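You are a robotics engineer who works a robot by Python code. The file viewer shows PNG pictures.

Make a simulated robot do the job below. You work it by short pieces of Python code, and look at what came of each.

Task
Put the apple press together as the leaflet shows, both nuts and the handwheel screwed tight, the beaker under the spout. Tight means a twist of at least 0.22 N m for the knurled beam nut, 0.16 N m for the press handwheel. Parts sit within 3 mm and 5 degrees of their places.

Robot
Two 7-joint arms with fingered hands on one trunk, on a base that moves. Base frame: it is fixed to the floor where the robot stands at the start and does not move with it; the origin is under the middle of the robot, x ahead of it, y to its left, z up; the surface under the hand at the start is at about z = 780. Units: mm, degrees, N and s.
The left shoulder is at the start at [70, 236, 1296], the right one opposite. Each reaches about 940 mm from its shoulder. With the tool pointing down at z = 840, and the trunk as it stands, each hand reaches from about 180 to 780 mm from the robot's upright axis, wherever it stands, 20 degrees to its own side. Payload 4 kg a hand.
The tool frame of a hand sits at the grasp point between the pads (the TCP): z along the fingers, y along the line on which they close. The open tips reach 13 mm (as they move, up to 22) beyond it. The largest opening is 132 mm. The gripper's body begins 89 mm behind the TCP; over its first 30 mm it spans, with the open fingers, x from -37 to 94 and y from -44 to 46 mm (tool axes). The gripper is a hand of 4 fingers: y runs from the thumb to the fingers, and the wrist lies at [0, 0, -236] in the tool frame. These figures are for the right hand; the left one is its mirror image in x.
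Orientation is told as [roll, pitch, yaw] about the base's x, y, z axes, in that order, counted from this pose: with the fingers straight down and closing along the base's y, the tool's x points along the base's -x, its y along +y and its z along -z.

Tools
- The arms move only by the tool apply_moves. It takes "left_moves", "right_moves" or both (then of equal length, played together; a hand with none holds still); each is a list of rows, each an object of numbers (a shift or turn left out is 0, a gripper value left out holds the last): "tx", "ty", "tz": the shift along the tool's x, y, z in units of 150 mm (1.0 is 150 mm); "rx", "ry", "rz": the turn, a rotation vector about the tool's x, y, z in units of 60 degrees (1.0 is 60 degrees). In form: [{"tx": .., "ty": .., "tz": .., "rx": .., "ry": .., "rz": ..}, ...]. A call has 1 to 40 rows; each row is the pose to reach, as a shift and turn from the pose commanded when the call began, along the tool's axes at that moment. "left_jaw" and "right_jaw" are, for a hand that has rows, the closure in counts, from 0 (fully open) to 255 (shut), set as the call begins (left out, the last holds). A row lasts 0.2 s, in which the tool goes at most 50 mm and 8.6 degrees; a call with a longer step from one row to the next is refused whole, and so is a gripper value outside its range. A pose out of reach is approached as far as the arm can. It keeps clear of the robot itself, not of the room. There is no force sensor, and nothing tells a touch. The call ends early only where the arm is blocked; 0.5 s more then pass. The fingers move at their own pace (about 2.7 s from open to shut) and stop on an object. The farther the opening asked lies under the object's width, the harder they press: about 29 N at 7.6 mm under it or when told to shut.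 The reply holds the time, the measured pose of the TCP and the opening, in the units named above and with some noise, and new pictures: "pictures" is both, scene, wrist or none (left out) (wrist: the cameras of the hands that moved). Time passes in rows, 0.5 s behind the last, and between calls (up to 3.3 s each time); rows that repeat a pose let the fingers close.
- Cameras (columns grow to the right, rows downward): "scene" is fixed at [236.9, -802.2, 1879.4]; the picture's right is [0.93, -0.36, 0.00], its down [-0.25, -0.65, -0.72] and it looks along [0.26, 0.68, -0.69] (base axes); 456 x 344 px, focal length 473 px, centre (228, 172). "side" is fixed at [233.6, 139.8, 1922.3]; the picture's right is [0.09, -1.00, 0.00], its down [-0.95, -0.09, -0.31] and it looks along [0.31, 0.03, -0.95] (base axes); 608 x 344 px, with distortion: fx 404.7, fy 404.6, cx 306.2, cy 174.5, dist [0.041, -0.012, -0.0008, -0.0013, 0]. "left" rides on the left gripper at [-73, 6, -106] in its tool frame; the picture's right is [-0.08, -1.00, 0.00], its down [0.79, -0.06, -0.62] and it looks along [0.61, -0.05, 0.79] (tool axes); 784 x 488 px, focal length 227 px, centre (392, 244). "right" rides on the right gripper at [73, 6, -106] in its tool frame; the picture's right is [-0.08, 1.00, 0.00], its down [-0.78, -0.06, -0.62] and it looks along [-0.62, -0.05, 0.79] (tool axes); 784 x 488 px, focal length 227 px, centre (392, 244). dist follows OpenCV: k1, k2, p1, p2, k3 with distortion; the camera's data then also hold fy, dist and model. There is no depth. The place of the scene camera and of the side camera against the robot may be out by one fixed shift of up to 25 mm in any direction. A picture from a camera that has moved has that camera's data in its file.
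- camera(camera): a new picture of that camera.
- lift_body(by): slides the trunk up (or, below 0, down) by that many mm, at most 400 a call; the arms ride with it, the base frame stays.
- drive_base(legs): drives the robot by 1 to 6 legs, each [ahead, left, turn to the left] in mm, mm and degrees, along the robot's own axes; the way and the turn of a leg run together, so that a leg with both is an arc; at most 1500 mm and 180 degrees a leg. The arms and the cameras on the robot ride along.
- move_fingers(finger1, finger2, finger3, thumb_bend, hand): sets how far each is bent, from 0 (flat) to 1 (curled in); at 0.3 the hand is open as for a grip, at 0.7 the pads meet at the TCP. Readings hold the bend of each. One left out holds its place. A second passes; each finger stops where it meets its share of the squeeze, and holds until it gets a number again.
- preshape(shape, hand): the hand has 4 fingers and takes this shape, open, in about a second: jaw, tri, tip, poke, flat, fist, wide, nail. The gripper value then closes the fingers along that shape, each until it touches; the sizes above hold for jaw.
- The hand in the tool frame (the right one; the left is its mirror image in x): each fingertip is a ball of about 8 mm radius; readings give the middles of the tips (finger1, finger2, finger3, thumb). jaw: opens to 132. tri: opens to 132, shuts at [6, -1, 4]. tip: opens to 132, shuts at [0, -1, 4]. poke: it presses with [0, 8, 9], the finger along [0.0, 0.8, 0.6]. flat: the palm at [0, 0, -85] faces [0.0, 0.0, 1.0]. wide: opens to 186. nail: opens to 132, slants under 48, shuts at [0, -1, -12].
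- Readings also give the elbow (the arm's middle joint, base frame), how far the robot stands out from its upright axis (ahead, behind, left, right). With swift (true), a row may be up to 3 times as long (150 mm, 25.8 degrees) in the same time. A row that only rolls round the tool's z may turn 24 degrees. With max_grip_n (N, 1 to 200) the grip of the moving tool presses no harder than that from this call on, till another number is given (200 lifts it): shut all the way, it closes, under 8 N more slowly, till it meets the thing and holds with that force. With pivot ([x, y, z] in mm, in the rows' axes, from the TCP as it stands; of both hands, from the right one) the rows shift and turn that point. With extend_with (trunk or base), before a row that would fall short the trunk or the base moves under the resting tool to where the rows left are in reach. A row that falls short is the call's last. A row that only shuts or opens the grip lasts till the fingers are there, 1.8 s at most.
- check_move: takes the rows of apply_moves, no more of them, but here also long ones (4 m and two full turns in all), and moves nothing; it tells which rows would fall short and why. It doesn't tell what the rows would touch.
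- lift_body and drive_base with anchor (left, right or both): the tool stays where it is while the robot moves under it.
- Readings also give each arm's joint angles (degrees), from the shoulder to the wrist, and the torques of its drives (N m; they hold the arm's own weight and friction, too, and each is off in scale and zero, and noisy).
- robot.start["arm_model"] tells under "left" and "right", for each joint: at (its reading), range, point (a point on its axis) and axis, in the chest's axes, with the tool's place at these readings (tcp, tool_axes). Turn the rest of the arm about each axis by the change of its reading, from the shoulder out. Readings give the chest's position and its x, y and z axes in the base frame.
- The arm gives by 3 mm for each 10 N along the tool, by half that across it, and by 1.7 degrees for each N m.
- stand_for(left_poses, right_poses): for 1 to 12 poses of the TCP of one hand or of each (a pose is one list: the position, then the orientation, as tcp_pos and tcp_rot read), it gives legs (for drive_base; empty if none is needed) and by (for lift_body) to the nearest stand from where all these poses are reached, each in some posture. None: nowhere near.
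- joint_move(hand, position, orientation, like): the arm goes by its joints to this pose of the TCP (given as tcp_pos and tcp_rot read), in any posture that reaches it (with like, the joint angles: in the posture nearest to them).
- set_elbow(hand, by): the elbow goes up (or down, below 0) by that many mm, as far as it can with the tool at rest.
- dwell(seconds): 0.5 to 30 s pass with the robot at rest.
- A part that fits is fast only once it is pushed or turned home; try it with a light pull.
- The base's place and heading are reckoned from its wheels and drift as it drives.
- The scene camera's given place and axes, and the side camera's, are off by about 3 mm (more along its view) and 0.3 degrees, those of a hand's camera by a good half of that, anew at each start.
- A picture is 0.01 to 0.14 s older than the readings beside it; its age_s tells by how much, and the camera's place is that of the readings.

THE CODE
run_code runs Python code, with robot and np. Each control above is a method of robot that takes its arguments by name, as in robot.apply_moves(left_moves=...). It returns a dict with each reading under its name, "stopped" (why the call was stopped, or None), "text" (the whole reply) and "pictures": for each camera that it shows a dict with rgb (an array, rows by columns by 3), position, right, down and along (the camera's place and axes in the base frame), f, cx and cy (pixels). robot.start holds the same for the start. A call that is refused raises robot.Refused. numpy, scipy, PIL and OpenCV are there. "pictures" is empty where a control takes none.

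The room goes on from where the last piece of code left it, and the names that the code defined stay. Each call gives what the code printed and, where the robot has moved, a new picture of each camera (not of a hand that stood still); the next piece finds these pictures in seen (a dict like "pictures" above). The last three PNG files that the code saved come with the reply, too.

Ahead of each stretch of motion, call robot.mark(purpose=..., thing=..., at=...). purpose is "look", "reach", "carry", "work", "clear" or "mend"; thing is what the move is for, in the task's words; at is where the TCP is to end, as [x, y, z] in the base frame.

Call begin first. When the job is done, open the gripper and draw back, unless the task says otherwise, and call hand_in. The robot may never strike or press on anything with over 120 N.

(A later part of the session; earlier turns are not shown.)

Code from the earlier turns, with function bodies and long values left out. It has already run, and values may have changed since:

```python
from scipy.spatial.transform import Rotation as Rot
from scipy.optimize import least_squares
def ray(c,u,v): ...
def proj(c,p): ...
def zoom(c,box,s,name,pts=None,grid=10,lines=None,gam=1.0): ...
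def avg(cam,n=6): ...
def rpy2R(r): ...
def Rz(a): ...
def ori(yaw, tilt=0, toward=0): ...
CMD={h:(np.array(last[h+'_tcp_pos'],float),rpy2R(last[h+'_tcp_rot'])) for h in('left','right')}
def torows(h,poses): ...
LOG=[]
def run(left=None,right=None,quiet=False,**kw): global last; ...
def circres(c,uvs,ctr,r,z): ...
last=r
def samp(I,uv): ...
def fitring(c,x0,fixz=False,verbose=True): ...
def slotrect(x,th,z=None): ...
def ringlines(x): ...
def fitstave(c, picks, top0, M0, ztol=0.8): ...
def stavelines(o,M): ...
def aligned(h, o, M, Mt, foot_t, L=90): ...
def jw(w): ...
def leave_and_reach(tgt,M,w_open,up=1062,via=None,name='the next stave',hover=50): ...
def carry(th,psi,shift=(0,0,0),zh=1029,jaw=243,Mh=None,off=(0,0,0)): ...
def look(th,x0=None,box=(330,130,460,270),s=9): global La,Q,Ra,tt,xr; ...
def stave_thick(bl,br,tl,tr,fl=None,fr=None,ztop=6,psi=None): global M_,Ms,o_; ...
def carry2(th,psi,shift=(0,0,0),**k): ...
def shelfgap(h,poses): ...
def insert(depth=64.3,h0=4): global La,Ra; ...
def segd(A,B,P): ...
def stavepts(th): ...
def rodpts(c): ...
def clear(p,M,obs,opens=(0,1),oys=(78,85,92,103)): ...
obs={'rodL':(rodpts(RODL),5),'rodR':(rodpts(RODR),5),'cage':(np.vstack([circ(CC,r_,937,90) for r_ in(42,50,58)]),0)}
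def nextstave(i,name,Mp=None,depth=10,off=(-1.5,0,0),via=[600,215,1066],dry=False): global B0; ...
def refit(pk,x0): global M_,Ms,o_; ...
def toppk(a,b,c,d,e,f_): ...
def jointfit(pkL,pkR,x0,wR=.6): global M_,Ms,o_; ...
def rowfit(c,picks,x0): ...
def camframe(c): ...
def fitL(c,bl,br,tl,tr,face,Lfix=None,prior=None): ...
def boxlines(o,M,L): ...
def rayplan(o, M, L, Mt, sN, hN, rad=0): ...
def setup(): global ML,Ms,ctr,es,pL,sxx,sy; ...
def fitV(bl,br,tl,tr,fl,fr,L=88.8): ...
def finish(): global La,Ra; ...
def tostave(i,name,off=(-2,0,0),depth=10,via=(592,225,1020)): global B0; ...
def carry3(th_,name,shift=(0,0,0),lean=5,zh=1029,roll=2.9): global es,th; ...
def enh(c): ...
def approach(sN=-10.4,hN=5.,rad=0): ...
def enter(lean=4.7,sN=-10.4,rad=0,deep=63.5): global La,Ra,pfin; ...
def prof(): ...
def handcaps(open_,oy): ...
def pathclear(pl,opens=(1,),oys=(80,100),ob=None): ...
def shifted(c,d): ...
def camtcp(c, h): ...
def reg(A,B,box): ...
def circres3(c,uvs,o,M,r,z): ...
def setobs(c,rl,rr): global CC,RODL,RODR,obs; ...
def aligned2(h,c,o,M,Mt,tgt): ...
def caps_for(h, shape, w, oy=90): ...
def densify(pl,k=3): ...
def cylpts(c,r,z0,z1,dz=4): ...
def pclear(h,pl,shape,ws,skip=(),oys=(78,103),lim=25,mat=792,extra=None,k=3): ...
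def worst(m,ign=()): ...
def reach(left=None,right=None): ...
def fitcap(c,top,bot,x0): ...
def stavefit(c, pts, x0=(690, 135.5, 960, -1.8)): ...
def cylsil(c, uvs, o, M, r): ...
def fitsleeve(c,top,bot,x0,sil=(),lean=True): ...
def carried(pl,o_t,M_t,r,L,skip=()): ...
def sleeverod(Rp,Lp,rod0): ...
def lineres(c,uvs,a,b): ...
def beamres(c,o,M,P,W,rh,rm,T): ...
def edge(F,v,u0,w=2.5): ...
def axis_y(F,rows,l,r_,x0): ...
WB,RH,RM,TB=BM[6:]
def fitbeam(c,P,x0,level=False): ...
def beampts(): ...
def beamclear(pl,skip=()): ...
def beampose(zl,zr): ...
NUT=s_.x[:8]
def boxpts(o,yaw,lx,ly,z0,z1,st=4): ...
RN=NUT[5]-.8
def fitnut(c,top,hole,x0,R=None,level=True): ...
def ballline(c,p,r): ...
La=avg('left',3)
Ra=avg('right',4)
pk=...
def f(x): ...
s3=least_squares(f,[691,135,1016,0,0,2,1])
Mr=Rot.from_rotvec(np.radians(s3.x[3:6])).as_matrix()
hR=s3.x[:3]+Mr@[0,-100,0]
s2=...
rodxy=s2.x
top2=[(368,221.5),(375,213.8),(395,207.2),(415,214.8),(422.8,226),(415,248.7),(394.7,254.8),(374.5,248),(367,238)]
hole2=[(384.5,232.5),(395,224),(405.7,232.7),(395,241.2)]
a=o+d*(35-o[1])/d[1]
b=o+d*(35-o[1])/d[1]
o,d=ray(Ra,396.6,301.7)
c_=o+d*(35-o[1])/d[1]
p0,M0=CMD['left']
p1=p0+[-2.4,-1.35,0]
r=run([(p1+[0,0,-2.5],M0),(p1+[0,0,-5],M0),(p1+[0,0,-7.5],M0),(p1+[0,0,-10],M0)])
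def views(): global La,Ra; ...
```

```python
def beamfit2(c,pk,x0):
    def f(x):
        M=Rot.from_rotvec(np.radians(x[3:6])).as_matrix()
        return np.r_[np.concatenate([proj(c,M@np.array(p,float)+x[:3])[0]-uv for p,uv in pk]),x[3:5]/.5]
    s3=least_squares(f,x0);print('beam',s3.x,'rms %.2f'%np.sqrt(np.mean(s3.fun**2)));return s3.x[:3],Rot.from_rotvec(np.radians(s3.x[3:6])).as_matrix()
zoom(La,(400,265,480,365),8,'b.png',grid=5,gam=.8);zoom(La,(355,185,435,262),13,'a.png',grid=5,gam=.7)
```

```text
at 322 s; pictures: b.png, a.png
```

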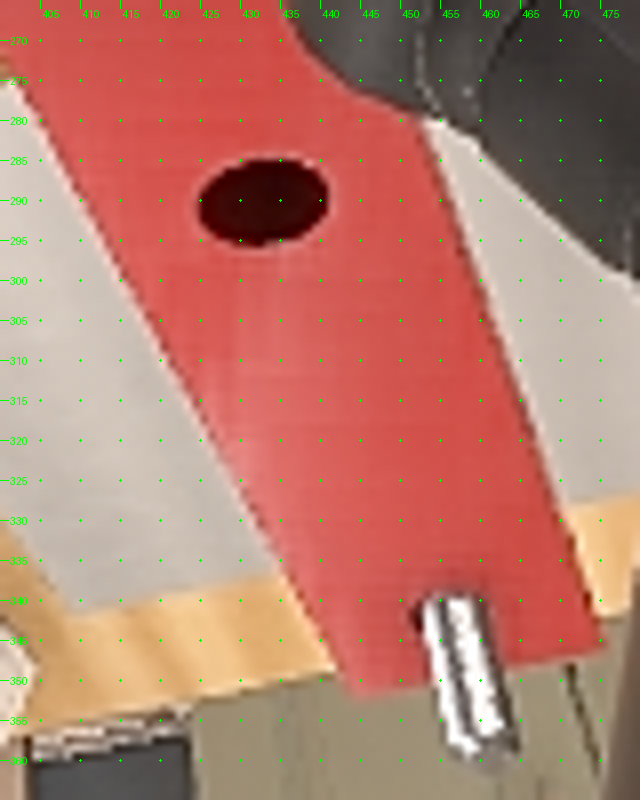

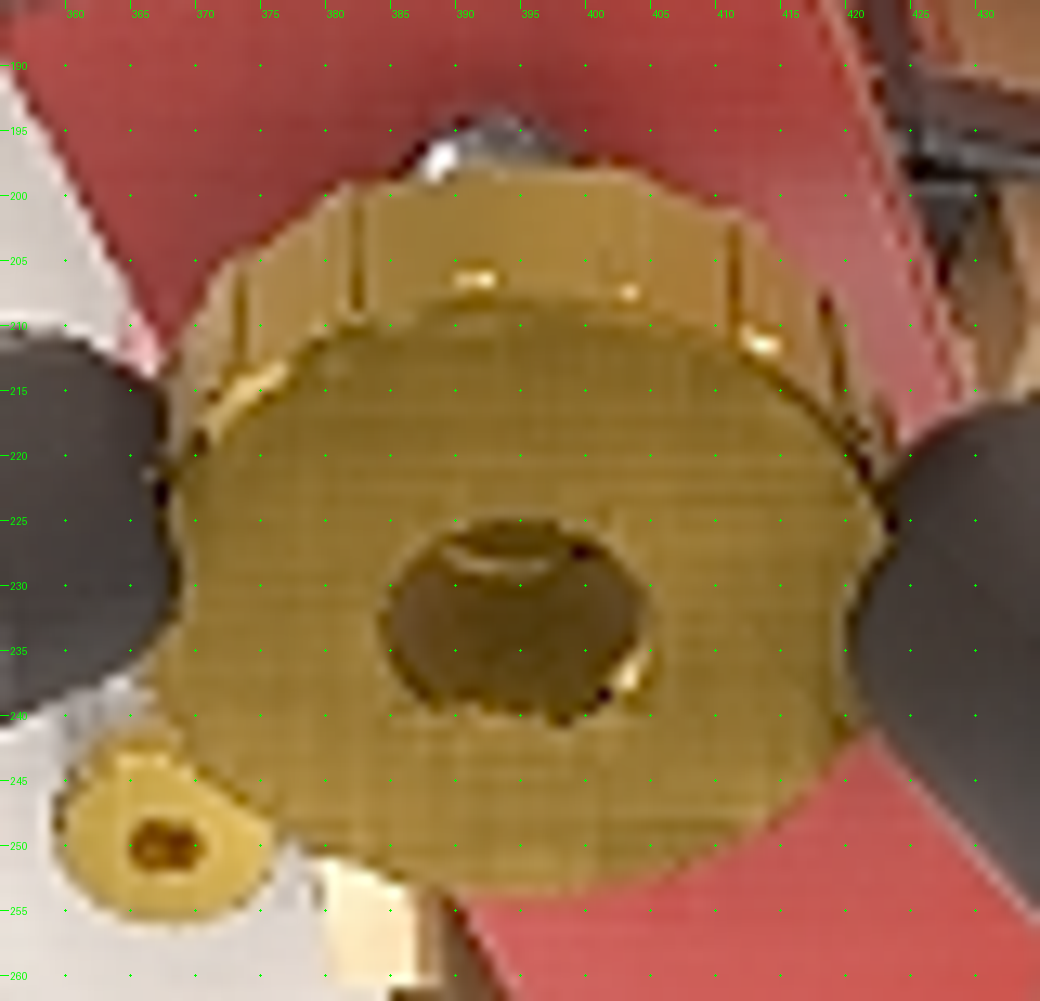

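```python
views()
print(last['text'])
Sd=avg('side',2);zoom(Sd,(0,0,608,344),2,'c.png',grid=0)
```

```text
time_s: 322.2
left_tcp_pos: [692.2, 33.1, 1054.9]
left_tcp_rot: [0.0, 0.0, -115.0]
left_width: 29.9
left_shape: tip
left_bend: [0.27, 0.63, 0.27, 0.6]
left_fingertips: [[-23.1, 77.2, 3.2], [-0.2, 20.2, 4.9], [23.3, 76.9, 4.1], [0.0, -23.0, 2.6]]
left_joint angles: [112.3, -16.3, -123.6, 52.3, -70.2, 40.8, 134.3]
left_joint torques: [27.15, 2.98, 3.27, -6.4, 0.0, -0.21, 0.1]
left_elbow: [467.6, 235.3, 1402.7]
right_tcp_pos: [650.8, -121.2, 1019.3]
right_tcp_rot: [0.1, -21.9, 76.2]
right_width: 41.9
right_shape: tip
right_bend: [0.01, 0.57, 0.01, 0.57]
right_fingertips: [[22.7, 103.1, -11.2], [0.0, 29.0, 4.4], [-22.4, 102.3, -12.2], [0.5, -31.4, 4.1]]
right_joint angles: [112.4, 54.3, -118.5, 101.5, -57.5, 20.8, -25.3]
right_joint torques: [15.46, -3.89, 8.04, -0.25, 0.69, 0.2, 0.22]
right_elbow: [373.8, -379.2, 1367.1]
left joints allow a turn about the tool's z of: [100.0, -50.0]
trunk travel left (down, up): [-775.0, 165.0]
robot x, y, heading: [90.5, 122.6, 0.1]
stands out: [697.0, 288.0, 304.0, 585.0]
chest position: [93.9, 119.5, 1296.0]
chest axes: [[1.0, 0.001, -0.0042], [-0.001, 1.0, 0.002], [0.0042, -0.002, 1.0]]
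at 322 s; pictures: a.png, b.png, c.png
```

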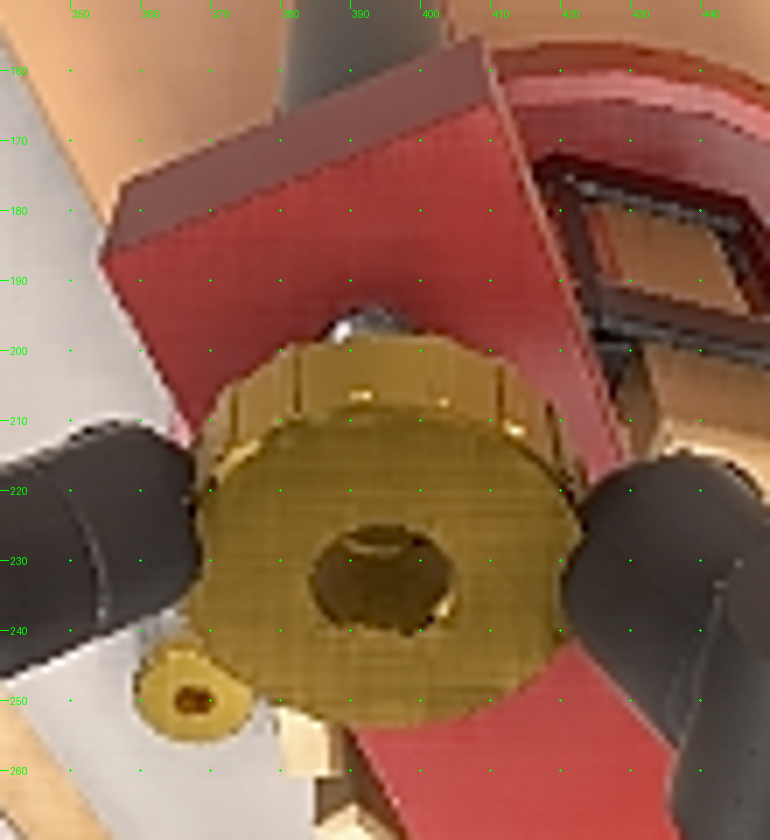

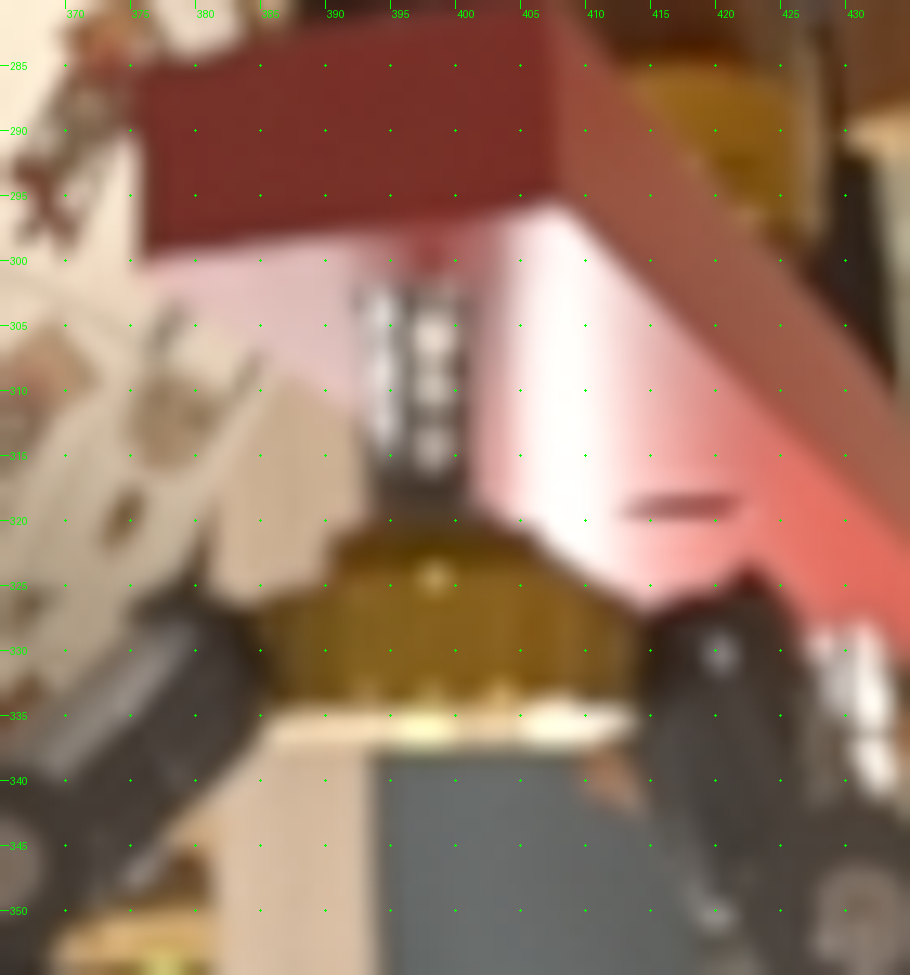

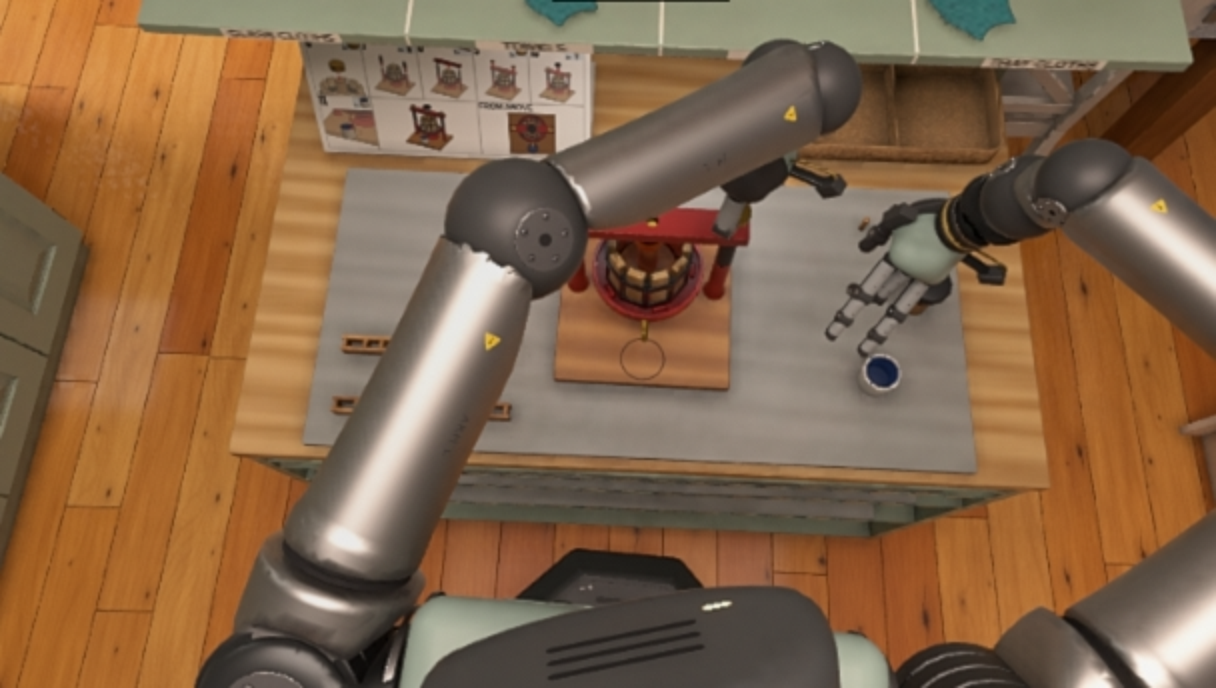

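```python
print(TB,RN,NUT)
print(La['position'],camtcp(La,'left'))
for d in (100,170):
    pl=[(CMD['left'][0],Rz(-a)@CMD['left'][1]) for a in np.linspace(0,d,9)[1:]]
    print(d,robot.check_move(left_moves=torows('left',pl))['text'][:500])
rows=[dict(rz=a/60) for a in np.arange(20,301,20)]
print(robot.check_move(left_moves=rows)['text'])
import re
for r in LOG[-8:]:
    print(r['time_s'],r['left_tcp_pos'],r['left_tcp_rot'],r['left_joint angles'],r['left_joint torques'],r.get("left joints allow a turn about the tool's z of"))
print(robot.start['arm_model']['left'])
```

```text
20.888275111082994 16.555503621197875 [533.16 344.06 817.69 219.47 809.95  17.36   5.9   10.39]
[ 668.   -34.6 1160.1] [ 693.41   34.1  1054.1 ]
100 every row is in reach
left fingertips at the last pose, as now bent (base frame): [[630.0, -17.0, 1051.0], [681.0, 15.0, 1049.0], [668.0, -44.0, 1050.0], [707.0, 52.0, 1051.0]]
170 every row is in reach
left fingertips at the last pose, as now bent (base frame): [[625.0, 75.0, 1051.0], [673.0, 38.0, 1049.0], [613.0, 30.0, 1050.0], [716.0, 26.0, 1051.0]]
every row is in reach
left fingertips at the last pose, as now bent (base frame): [[769.0, 58.0, 1051.0], [710.0, 45.0, 1049.0], [743.0, 96.0, 1050.0], [673.0, 19.0, 1051.0]]
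303.4 [690.6, 159.9, 1009.0] [1.9, 6.6, 91.7] [108.3, 11.6, -116.3, 77.3, -65.6, 26.3, -20.8] [33.92, 0.04, 8.13, -5.5, 0.02, -0.1, 0.21] [170.0, -200.0]
304.1 [690.8, 159.7, 1011.5] [1.9, 6.6, 91.7] [108.1, 11.2, -116.6, 76.2, -65.6, 26.8, -21.4] [33.31, 0.95, 6.58, -7.11, 0.47, -0.88, 0.02] [170.0, -200.0]
307.4 [690.5, 159.4, 1048.7] [1.9, 6.7, 91.7] [111.5, 11.2, -115.2, 76.2, -68.7, 29.7, -21.9] [28.13, -0.82, 6.69, -3.94, 0.39, -0.05, 0.16] [170.0, -200.0]
312.4 [534.9, 343.5, 854.9] [0.0, -0.1, 156.9] [93.7, 42.7, -120.4, 112.7, -62.9, -8.0, 44.3] [21.06, -2.5, 7.08, -0.26, 0.13, -0.02, 0.11] [220.0, -130.0]
313.9 [529.0, 343.2, 809.5] [0.0, -0.1, 156.9] [87.9, 41.1, -121.6, 108.4, -58.7, -11.4, 41.4] [22.34, -0.71, 6.83, 0.75, 0.31, -0.12, 0.13] [220.0, -130.0]
316.4 [531.8, 342.6, 845.1] [0.0, -0.1, 157.4] [93.2, 42.1, -121.1, 112.5, -61.9, -8.6, 45.0] [21.68, -1.35, 6.29, 0.0, 0.12, -0.08, 0.17] [220.0, -130.0]
321.1 [696.0, 33.1, 1064.3] [0.0, 0.0, -115.0] [113.2, -16.9, -124.6, 50.9, -70.5, 42.8, 133.3] [29.58, 2.99, 2.94, -6.66, 0.23, -0.1, 0.1] [100.0, -50.0]
322.2 [692.2, 33.1, 1054.9] [0.0, 0.0, -115.0] [112.3, -16.3, -123.6, 52.3, -70.2, 40.8, 134.3] [27.15, 2.98, 3.27, -6.4, 0.0, -0.21, 0.1] [100.0, -50.0]
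{'at': [-34.7, 138.94, 18.63, 102.43, -54.55, 31.65, -133.84], 'range': [[-66.0, 170.0], [-23.0, 147.0], [-147.0, 147.0], [2.0, 144.0], [-84.0, 84.0], [-115.0, 115.0], [-172.0, 172.0]], 'point': [[65.1, 161.1, 0.7], [65.1, 234.4, 0.7], [109.6, 302.8, 65.6], [241.6, 454.8, 205.4], [481.3, 367.9, 85.0], [511.4, 396.5, 18.5], [511.8, 396.5, -36.5]], 'axis': [[0.0, -1.0, -0.0009], [0.8243, 0.0005, -0.5661], [-0.4269, -0.6562, -0.6222], [-0.089, 0.7152, -0.6933], [-0.6105, -0.5891, -0.5293], [-0.6926, 0.7213, -0.0038], [-0.0065, -0.001, 1.0]], 'slides': [False, False, False, False, False, False, False], 'tcp': [513.0, 396.7, -217.9], 'tool_axes': [[-1.0, 0.0, -0.0065], [-0.0001, 1.0, 0.001], [0.0065, 0.001, -1.0]]}
at 322 s; pictures: scene, side
```

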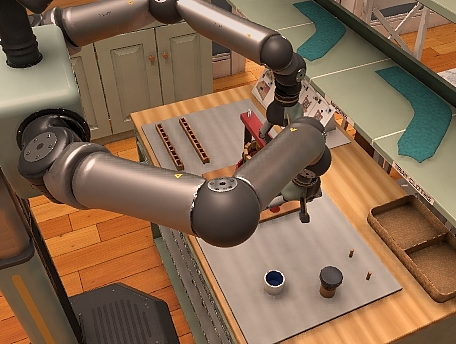

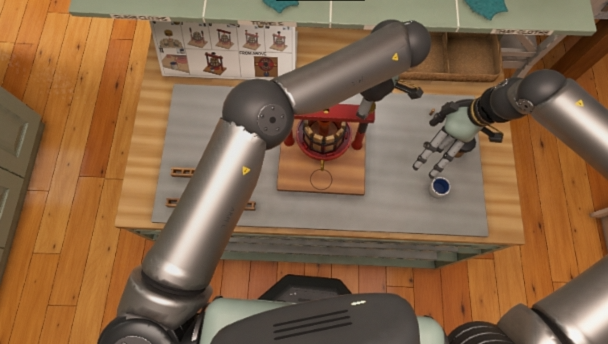

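```python
pk=[((20,-120,0),(354.3,187)),((-20,-120,0),(410.3,164.3)),((20,-120,-TB),(357.3,176.3)),((-20,-120,-TB),(408.5,155)),((0,0,0),(432.9,290.3)),((20,120,0),(443.5,352.5)),((-20,120,0),(475.8,346.5))]
bp,bM=beamfit2(La,pk,[690,135,1017,0,0,2])
rodb=bp+bM@np.array([0,-100.2,0]);print('rod by beam',rodb)
top=[(368,233),(369.5,222),(374,215.3),(382,210.5),(391,208.4),(403,209.3),(413,213),(420,220),(422.5,226),(421,242),(412,249.5),(403,253),(394,253.9),(383,252.3),(375,247.3),(369,240)]
hole=[(384.3,232.5),(394.5,224.7),(404.6,232.5),(394.5,240.4),(387,227),(402,227),(387.5,238),(402,238)]
o,Mn=fitnut(La,top,hole,[692,33,1058],R=16.4,level=False)
o2,Mn2=fitnut(La,top,hole,[692,33,1058],R=16.56,level=False)
zoom(La,(340,150,450,270),7,'a.png',grid=10,gam=.8,lines=[np.array([o+Mn@[16.4*np.cos(a),16.4*np.sin(a),0] for a in np.linspace(0,6.29,50)]),np.array([rodb+[5*np.cos(a),5*np.sin(a),0] for a in np.linspace(0,6.29,50)]),np.array([o+Mn@[5.9*np.cos(a),5.9*np.sin(a),0] for a in np.linspace(0,6.29,50)])])
print(Mn[:,2],'boss bottom',o-Mn[:,2]*16.5,o2-Mn2[:,2]*16.5)
```

```text
beam [ 691.2   135.49 1017.86    0.21   -0.08    1.61] rms 0.31
rod by beam [ 694.01   35.33 1017.49]
nut [ 693.57   37.63 1051.81    0.25    1.27] rms 0.38 in tool [ 3.27 -1.35  2.29]
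nut [ 693.82   38.34 1050.76    0.25    1.27] rms 0.38 in tool [ 4.01 -1.43  3.34]
[ 0.02 -0.    1.  ] boss bottom [ 693.2    37.7  1035.32] [ 693.45   38.41 1034.26]
at 322 s; pictures: a.png
```

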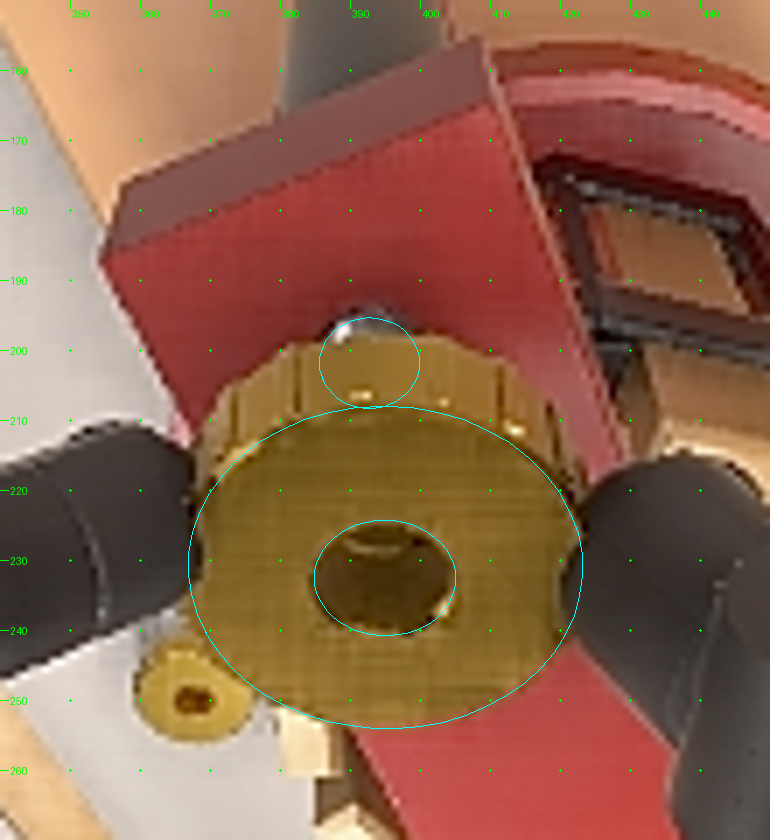

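```python
p,M=CMD['left'];t=p+[1.4,-0.2,-0.7]
robot.mark(purpose='carry',thing='knurled beam nut',at=list(map(float,t)))
r=run(left=[(p+[1.0,-0.15,0],M),(t,M)],quiet=True)
def st(h='left',r=None):
    r=r or last
    print('t',r['time_s'],'pos',r[h+'_tcp_pos'],'err',np.round(np.array(r[h+'_tcp_pos'])-CMD[h][0],1),'rot',r[h+'_tcp_rot'],'rerr',np.round(np.degrees(Rot.from_matrix(rpy2R(r[h+'_tcp_rot'])@CMD[h][1].T).as_rotvec()),1),'w',r[h+'_width'],'\n  q',r[h+'_joint angles'],'tq',r[h+'_joint torques'],'\n  tips',r[h+'_fingertips'])
st();views()
```

```text
t 323.1 pos [693.0, 32.8, 1053.0] err [-1.3  0.2 -0.3] rot [0.0, 0.0, -115.0] rerr [ 0.  0. -0.] w 29.9 
  q [112.1, -16.6, -123.9, 51.7, -70.2, 41.1, 134.1] tq [28.78, 2.18, 3.03, -7.24, 0.09, 0.0, 0.09] 
  tips [[-23.1, 77.2, 3.2], [-0.2, 20.2, 4.9], [23.3, 76.9, 4.1], [0.0, -23.0, 2.6]]
at 323 s; pictures: scene, side, a.png, b.png
```

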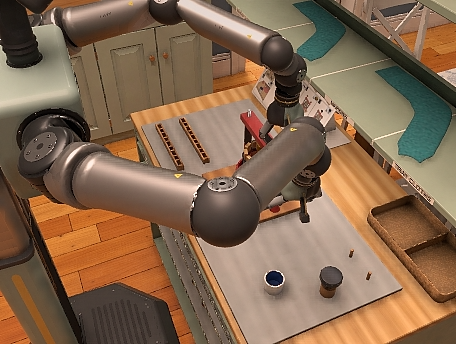

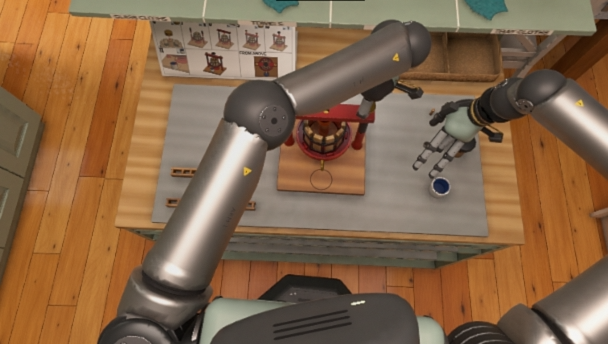

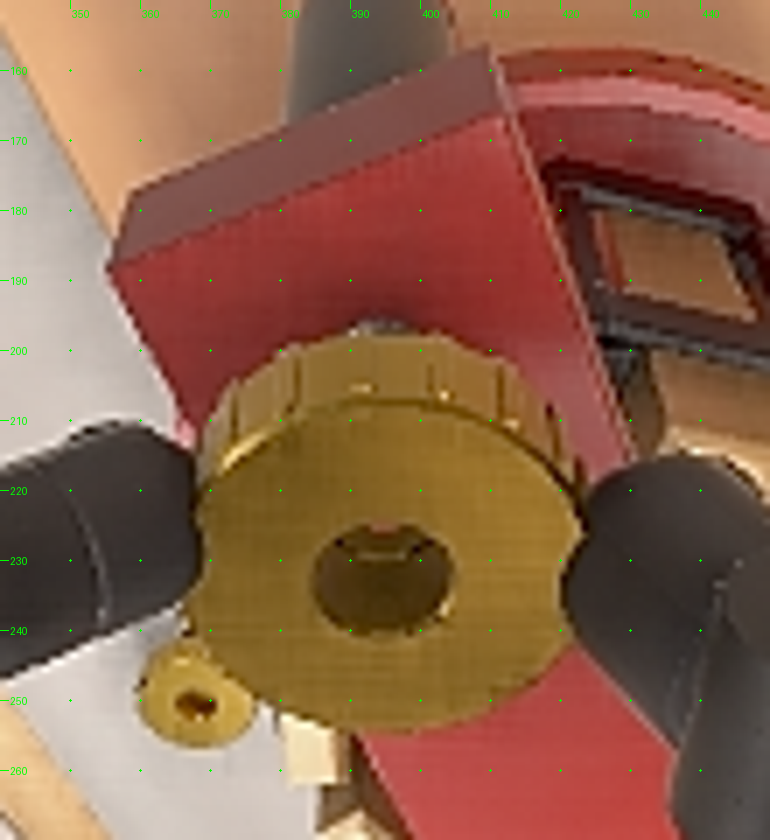

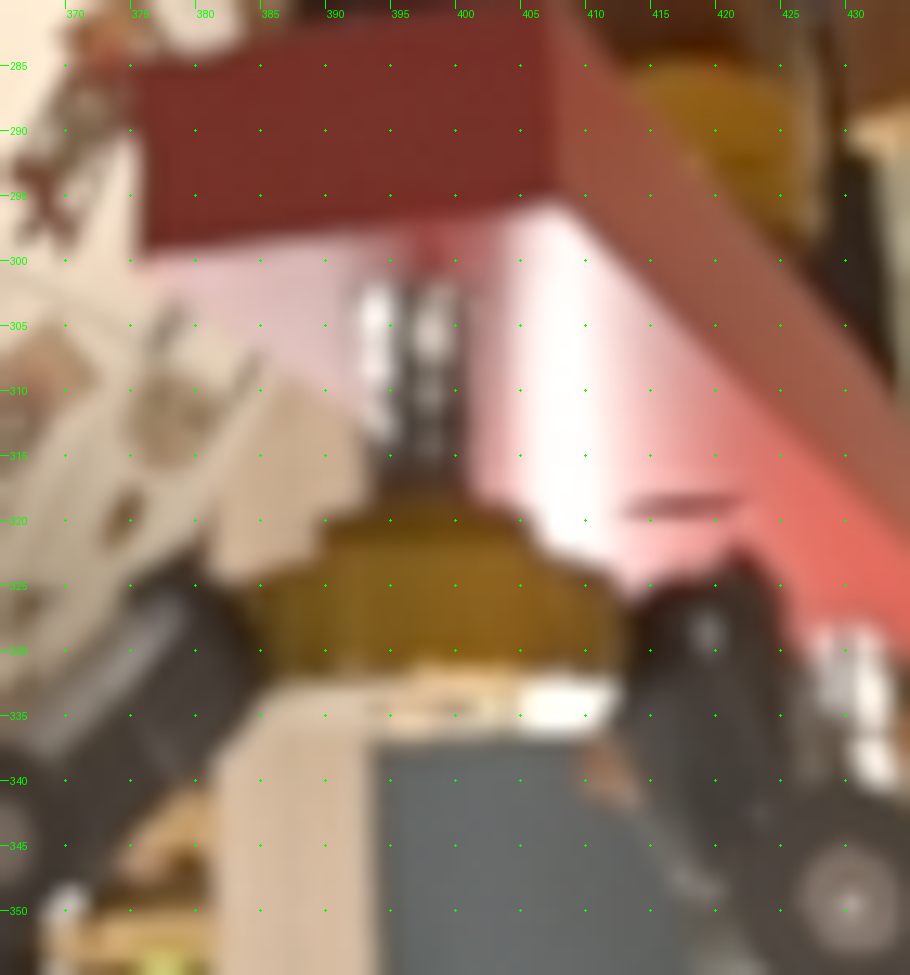

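```python
def handpts(h,pose,shape,w,oy=103):
    p,M=pose;out={}
    for j,(nm,a,b,rr) in enumerate(caps_for(h,shape,w,oy)):
        out['%s_%s%d'%(h[0].upper(),nm,j)]=(np.linspace(M@a+p,M@b+p,8),rr)
    return out
def screw_path(h,axis_xy,z0,psi0,deg,dz,gc,step=16,ease=True):
    # vertical hand; gc = grip centre in the tool's x,y; deg>0 is clockwise from above
    n=int(np.ceil(abs(deg)/step))+(1 if ease else 0)
    w=np.ones(n)
    if ease and n>2: w[0]=.5;w[-1]=.5
    s=np.cumsum(w)/w.sum();out=[]
    for u in s:
        M=ori(psi0-deg*u);out.append((np.array([axis_xy[0],axis_xy[1],z0+dz*u])-M@np.array([gc[0],gc[1],0]),M))
    return out
GC=np.array([0.6,-1.4]);p,M=CMD['left'];AX=(p+M@np.r_[GC,0])[:2];print(AX)
pl=screw_path('left',AX,1053,245,295,-24,GC)
print(pclear('left',pl,'tip',[30,44],oys=(78,90,103),lim=60,extra=handpts('right',CMD['right'],'tip',44)))
for k,(P,r0) in obs.items(): print(k,P.min(0),P.max(0),r0)
```

```text
[693.29  33.76]
{'rodR': (7.2, 'th_0', 6.7), 'slvR': (22.7, 'f2_0', 19.0), 'beam': (0.4, 'f2_0', 19.0), 'shelf': (34.3, 'cam', 15.7), 'R_th_00': (47.3, 'f23_0', 4.7), 'R_th_11': (45.8, 'f23_0', 4.7), 'R_th_22': (52.5, 'f-23_0', 2.7), 'R_f2_03': (47.7, 'f23_0', 6.3), 'R_f2_14': (46.4, 'f23_0', 6.3), 'R_f2_25': (54.5, 'f-23_0', 5.0), 'R_f-23_28': (50.3, 'f-23_0', 5.3), 'R_f-23_17': (50.1, 'f-23_0', 5.7), 'R_f-23_06': (52.2, 'f-23_0', 6.0), 'stem': (31.8, 'f23_0', 16.7), 's237': (59.4, 'f23_0', 14.7), 's201': (59.4, 'f23_0', 14.7), 's-51': (53.7, 'f23_0', 18.7), 's-87': (58.4, 'f2_0', 16.7), 's-15': (54.1, 'f23_0', 19.0)}
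rodL [687.6 235.  917. ] [ 687.6  235.  1040. ] 5
rodR [694.4  34.6 917. ] [ 694.4   34.6 1040. ] 5
cage [633.24  77.5  937.  ] [749.16 193.5  937.  ] 0
s-87 [683.59  81.55 940.  ] [703.99  90.59 962.  ] 1
s-51 [712.06  87.63 940.  ] [732.64 106.43 962.  ] 1
s-15 [732.56 111.99 940.  ] [745.47 133.38 962.  ] 1
s21 [730.09 142.47 940.  ] [744.73 164.01 962.  ] 1
s57 [707.59 168.21 940.  ] [728.72 185.82 962.  ] 1
s237 [653.28  84.98 940.  ] [674.41 102.59 962.  ] 0
s93 [678.01 180.21 940.  ] [698.41 189.25 962.  ] 0
s129 [649.36 164.37 940.  ] [669.94 183.17 962.  ] 0
s165 [636.53 137.42 940.  ] [649.44 158.81 962.  ] 0
s201 [637.27 106.79 940.  ] [651.91 128.33 962.  ] 0
shelf [ 794.56 -450.2  1140.  ] [ 904.75  744.8  1172.  ] 0
stem [672.21 116.63 950.  ] [709.5  153.97 987.  ] 0
wheel [ 679.17 -292.18  792.  ] [ 735.1  -236.22  866.  ] 0
beaker [ 554.2 -229.7  792. ] [ 606.2 -177.7  836. ] 0
colR [680.36  21.44 812.  ] [708.2   49.36 917.  ] 0
colL [673.96 221.34 812.  ] [701.8  249.26 917.  ] 0
tray [611.8  56.3 870. ] [769.8 214.3 884. ] 0
slvL [675.9  223.48 917.  ] [699.3  246.52 996.  ] 0
peg1 [ 821.15 -191.84  791.  ] [ 831.15 -181.84  815.  ] 0
slvR [682.7   23.08 917.  ] [706.1   46.12 996.  ] 0
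beam [667.03  14.2  995.  ] [ 714.97  255.4  1016.  ] 0
rackN [463.91 308.55 793.  ] [496.   554.25 815.  ] 0
rackF [553.89 312.5  793.  ] [585.98 558.2  815.  ] 0
board [536.5    9.85 793.  ] [781.73 257.97 809.  ] 0
at 323 s; pictures: none, as the robot has not moved
```

```python
pl=screw_path('left',AX,1053.3,245,96,-3,GC,step=8)
robot.mark(purpose='work',thing='knurled beam nut',at=list(map(float,pl[-1][0])))
r=run(left=pl,quiet=True);st();views()
```

```text
t 326.7 pos [692.8, 33.3, 1050.6] err [0.7 0.4 0.3] rot [-0.2, -0.4, 148.9] rerr [ 0.4  0.2 -0.1] w 29.3 
  q [115.2, -17.3, -130.1, 56.1, -61.4, 45.6, 45.3] tq [27.99, 2.07, 3.61, -6.99, 0.65, 0.2, 0.12] 
  tips [[-23.1, 77.2, 3.2], [-0.2, 20.2, 4.9], [23.3, 76.9, 4.1], [0.0, -23.0, 2.6]]
at 327 s; pictures: scene, left, side, a.png, b.png
```

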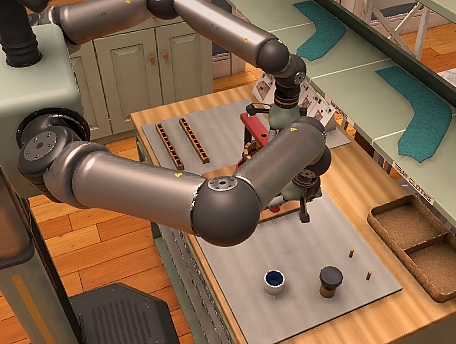

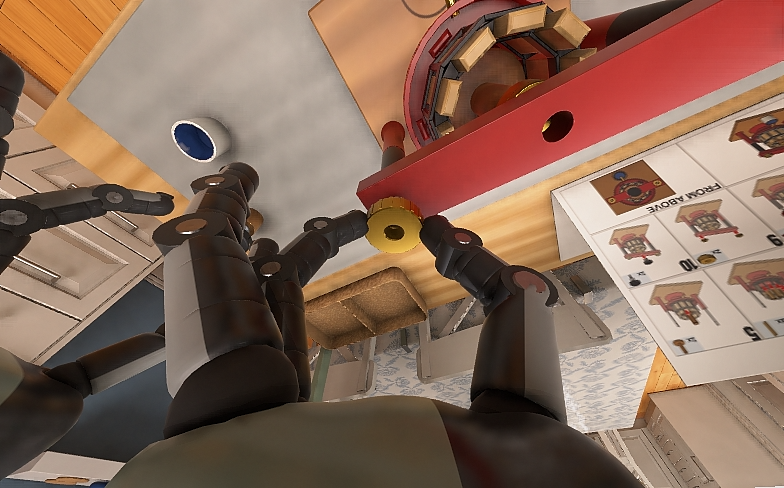

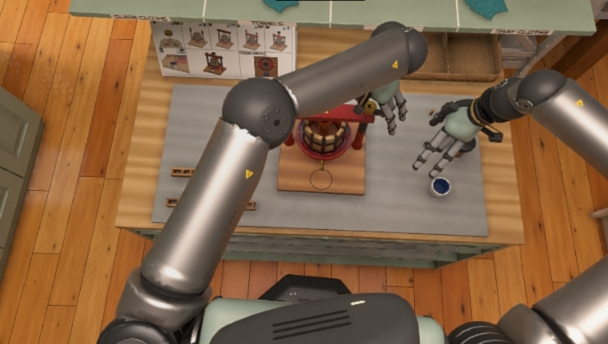

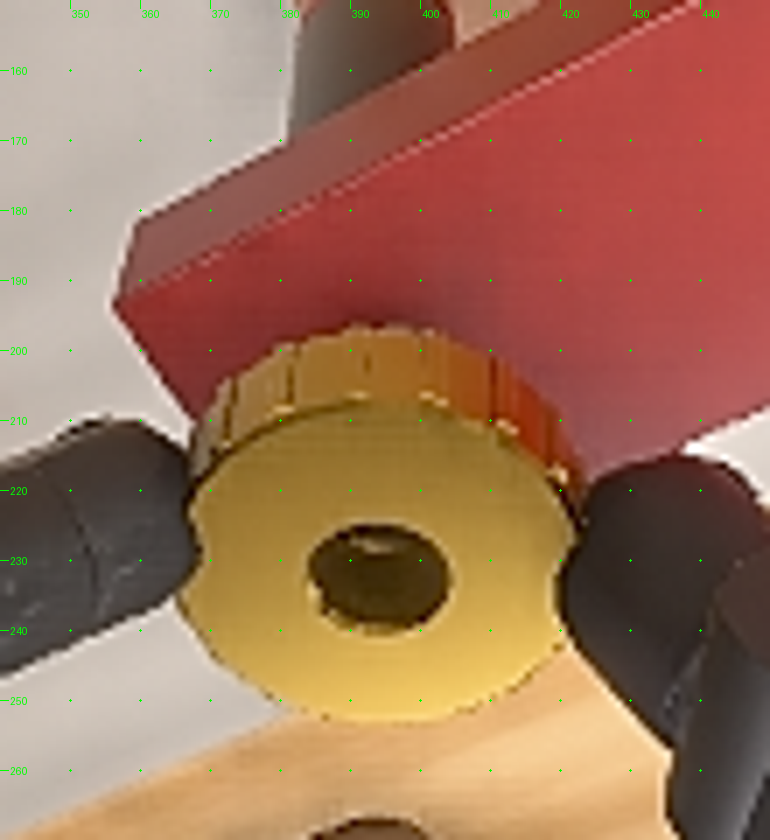

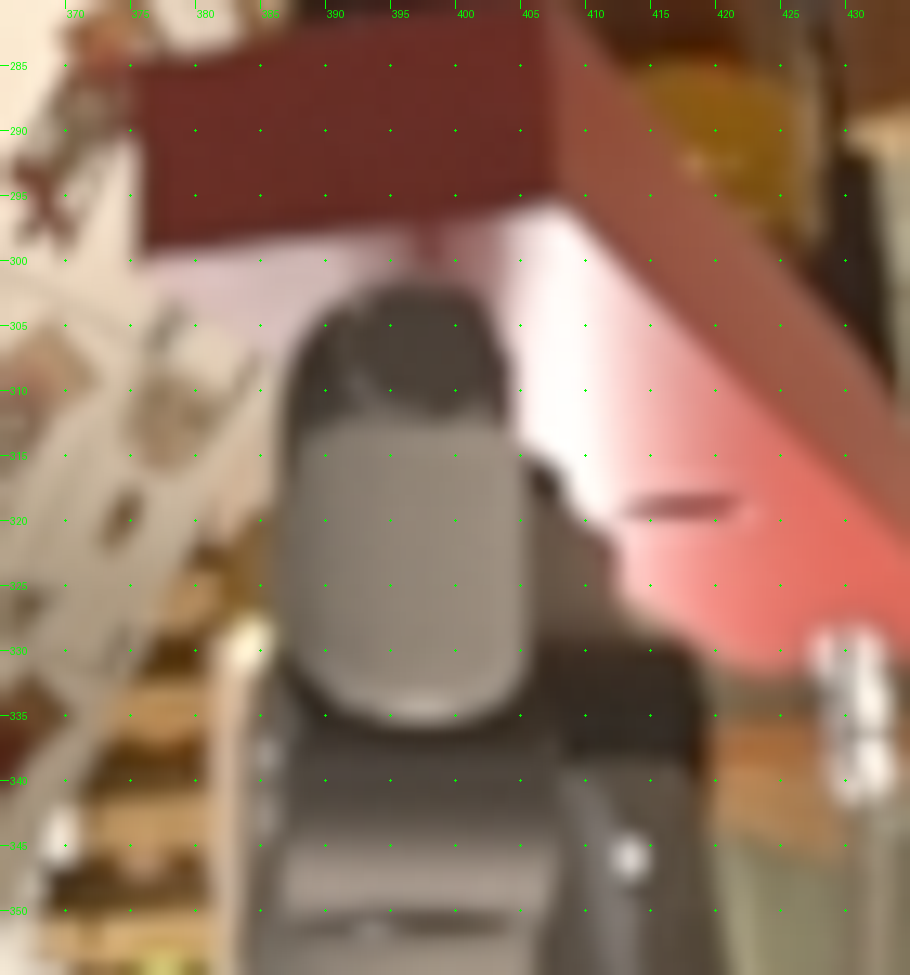

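```python
pl=screw_path('left',AX,1050.3,149,84,-4,GC,step=8)
robot.mark(purpose='work',thing='knurled beam nut',at=list(map(float,pl[-1][0])))
r=run(left=pl,quiet=True);st();views()
```

```text
t 329.5 pos [693.9, 34.8, 1045.2] err [ 1.6 -0.1 -1.1] rot [0.3, 0.0, 64.8] rerr [ 0.1  0.3 -0.2] w 28.7 
  q [115.2, -16.9, -130.6, 56.8, -60.2, 45.6, -38.0] tq [27.79, 2.45, 3.98, -6.67, 0.45, 0.43, 0.17] 
  tips [[-23.1, 77.2, 3.2], [-0.2, 20.2, 4.9], [23.3, 76.9, 4.1], [0.0, -23.0, 2.6]]
at 329 s; pictures: scene, left, side, a.png, b.png
```

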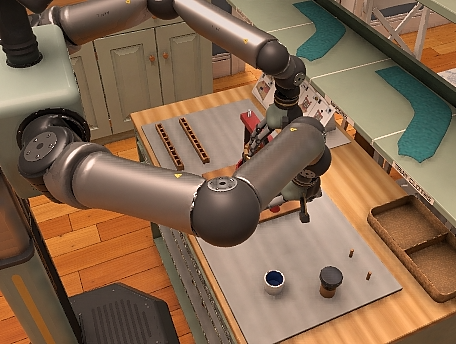

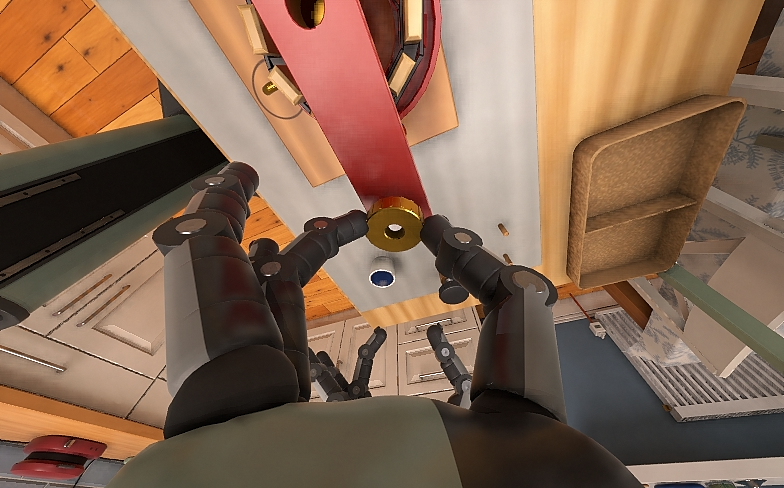

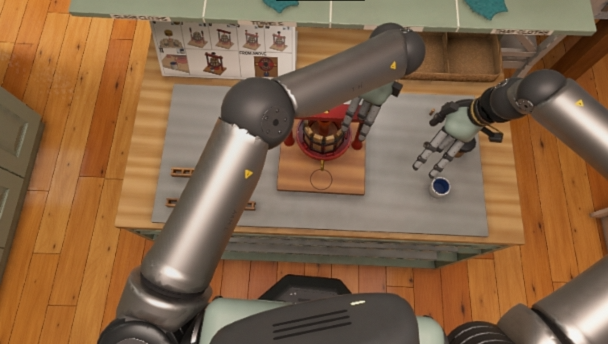

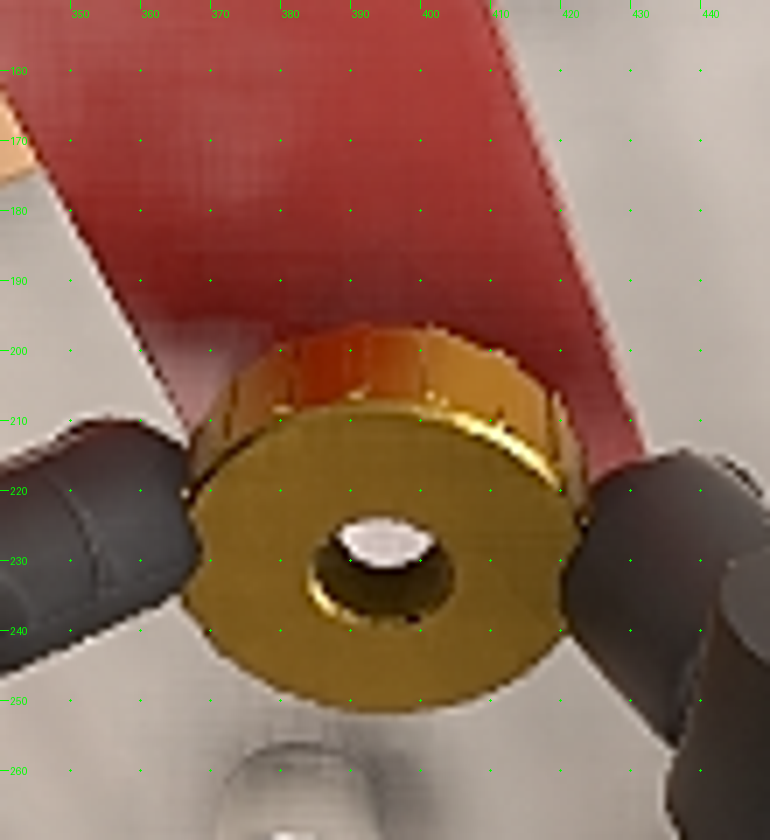

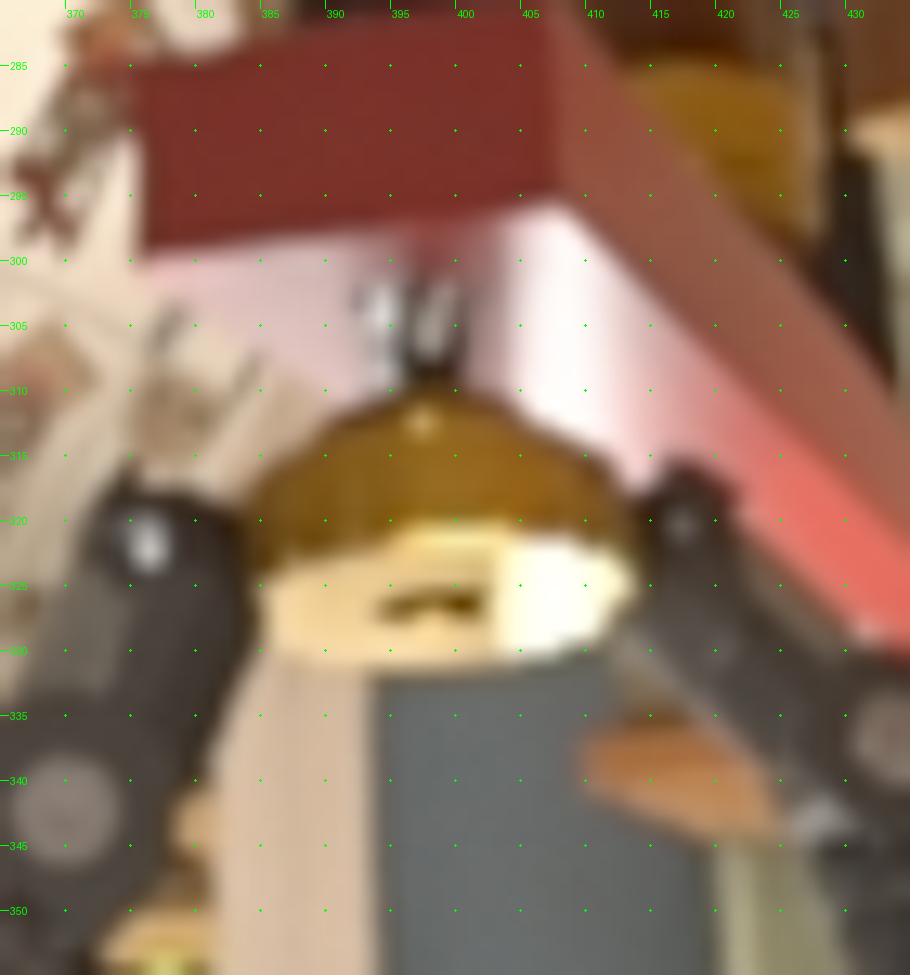

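```python
AX=AX+[0.4,0.9]
pl=screw_path('left',AX,1046.3,65,0.01,-5,GC,step=8,ease=False)
p,M=pl[-1];p0=CMD['left'][0]
pl=[(np.r_[p[:2],p0[2]-.7],M),(np.r_[p[:2],p0[2]-2.3],M),(np.r_[p[:2],p0[2]-3.9],M),(p,M)]
robot.mark(purpose='carry',thing='knurled beam nut',at=list(map(float,pl[-1][0])))
r=run(left=pl,quiet=True);st();views()
```

```text
t 330.4 pos [693.8, 34.2, 1041.5] err [ 1.1 -1.6  0.2] rot [0.3, 0.0, 65.1] rerr [0.1 0.3 0.1] w 28.7 
  q [114.8, -16.9, -130.6, 56.7, -60.1, 45.3, -37.8] tq [26.69, 1.7, 3.44, -6.54, 0.43, 0.2, 0.08] 
  tips [[-23.1, 77.2, 3.2], [-0.2, 20.2, 4.9], [23.3, 76.9, 4.1], [0.0, -23.0, 2.6]]
at 330 s; pictures: scene, left, side, a.png, b.png
```

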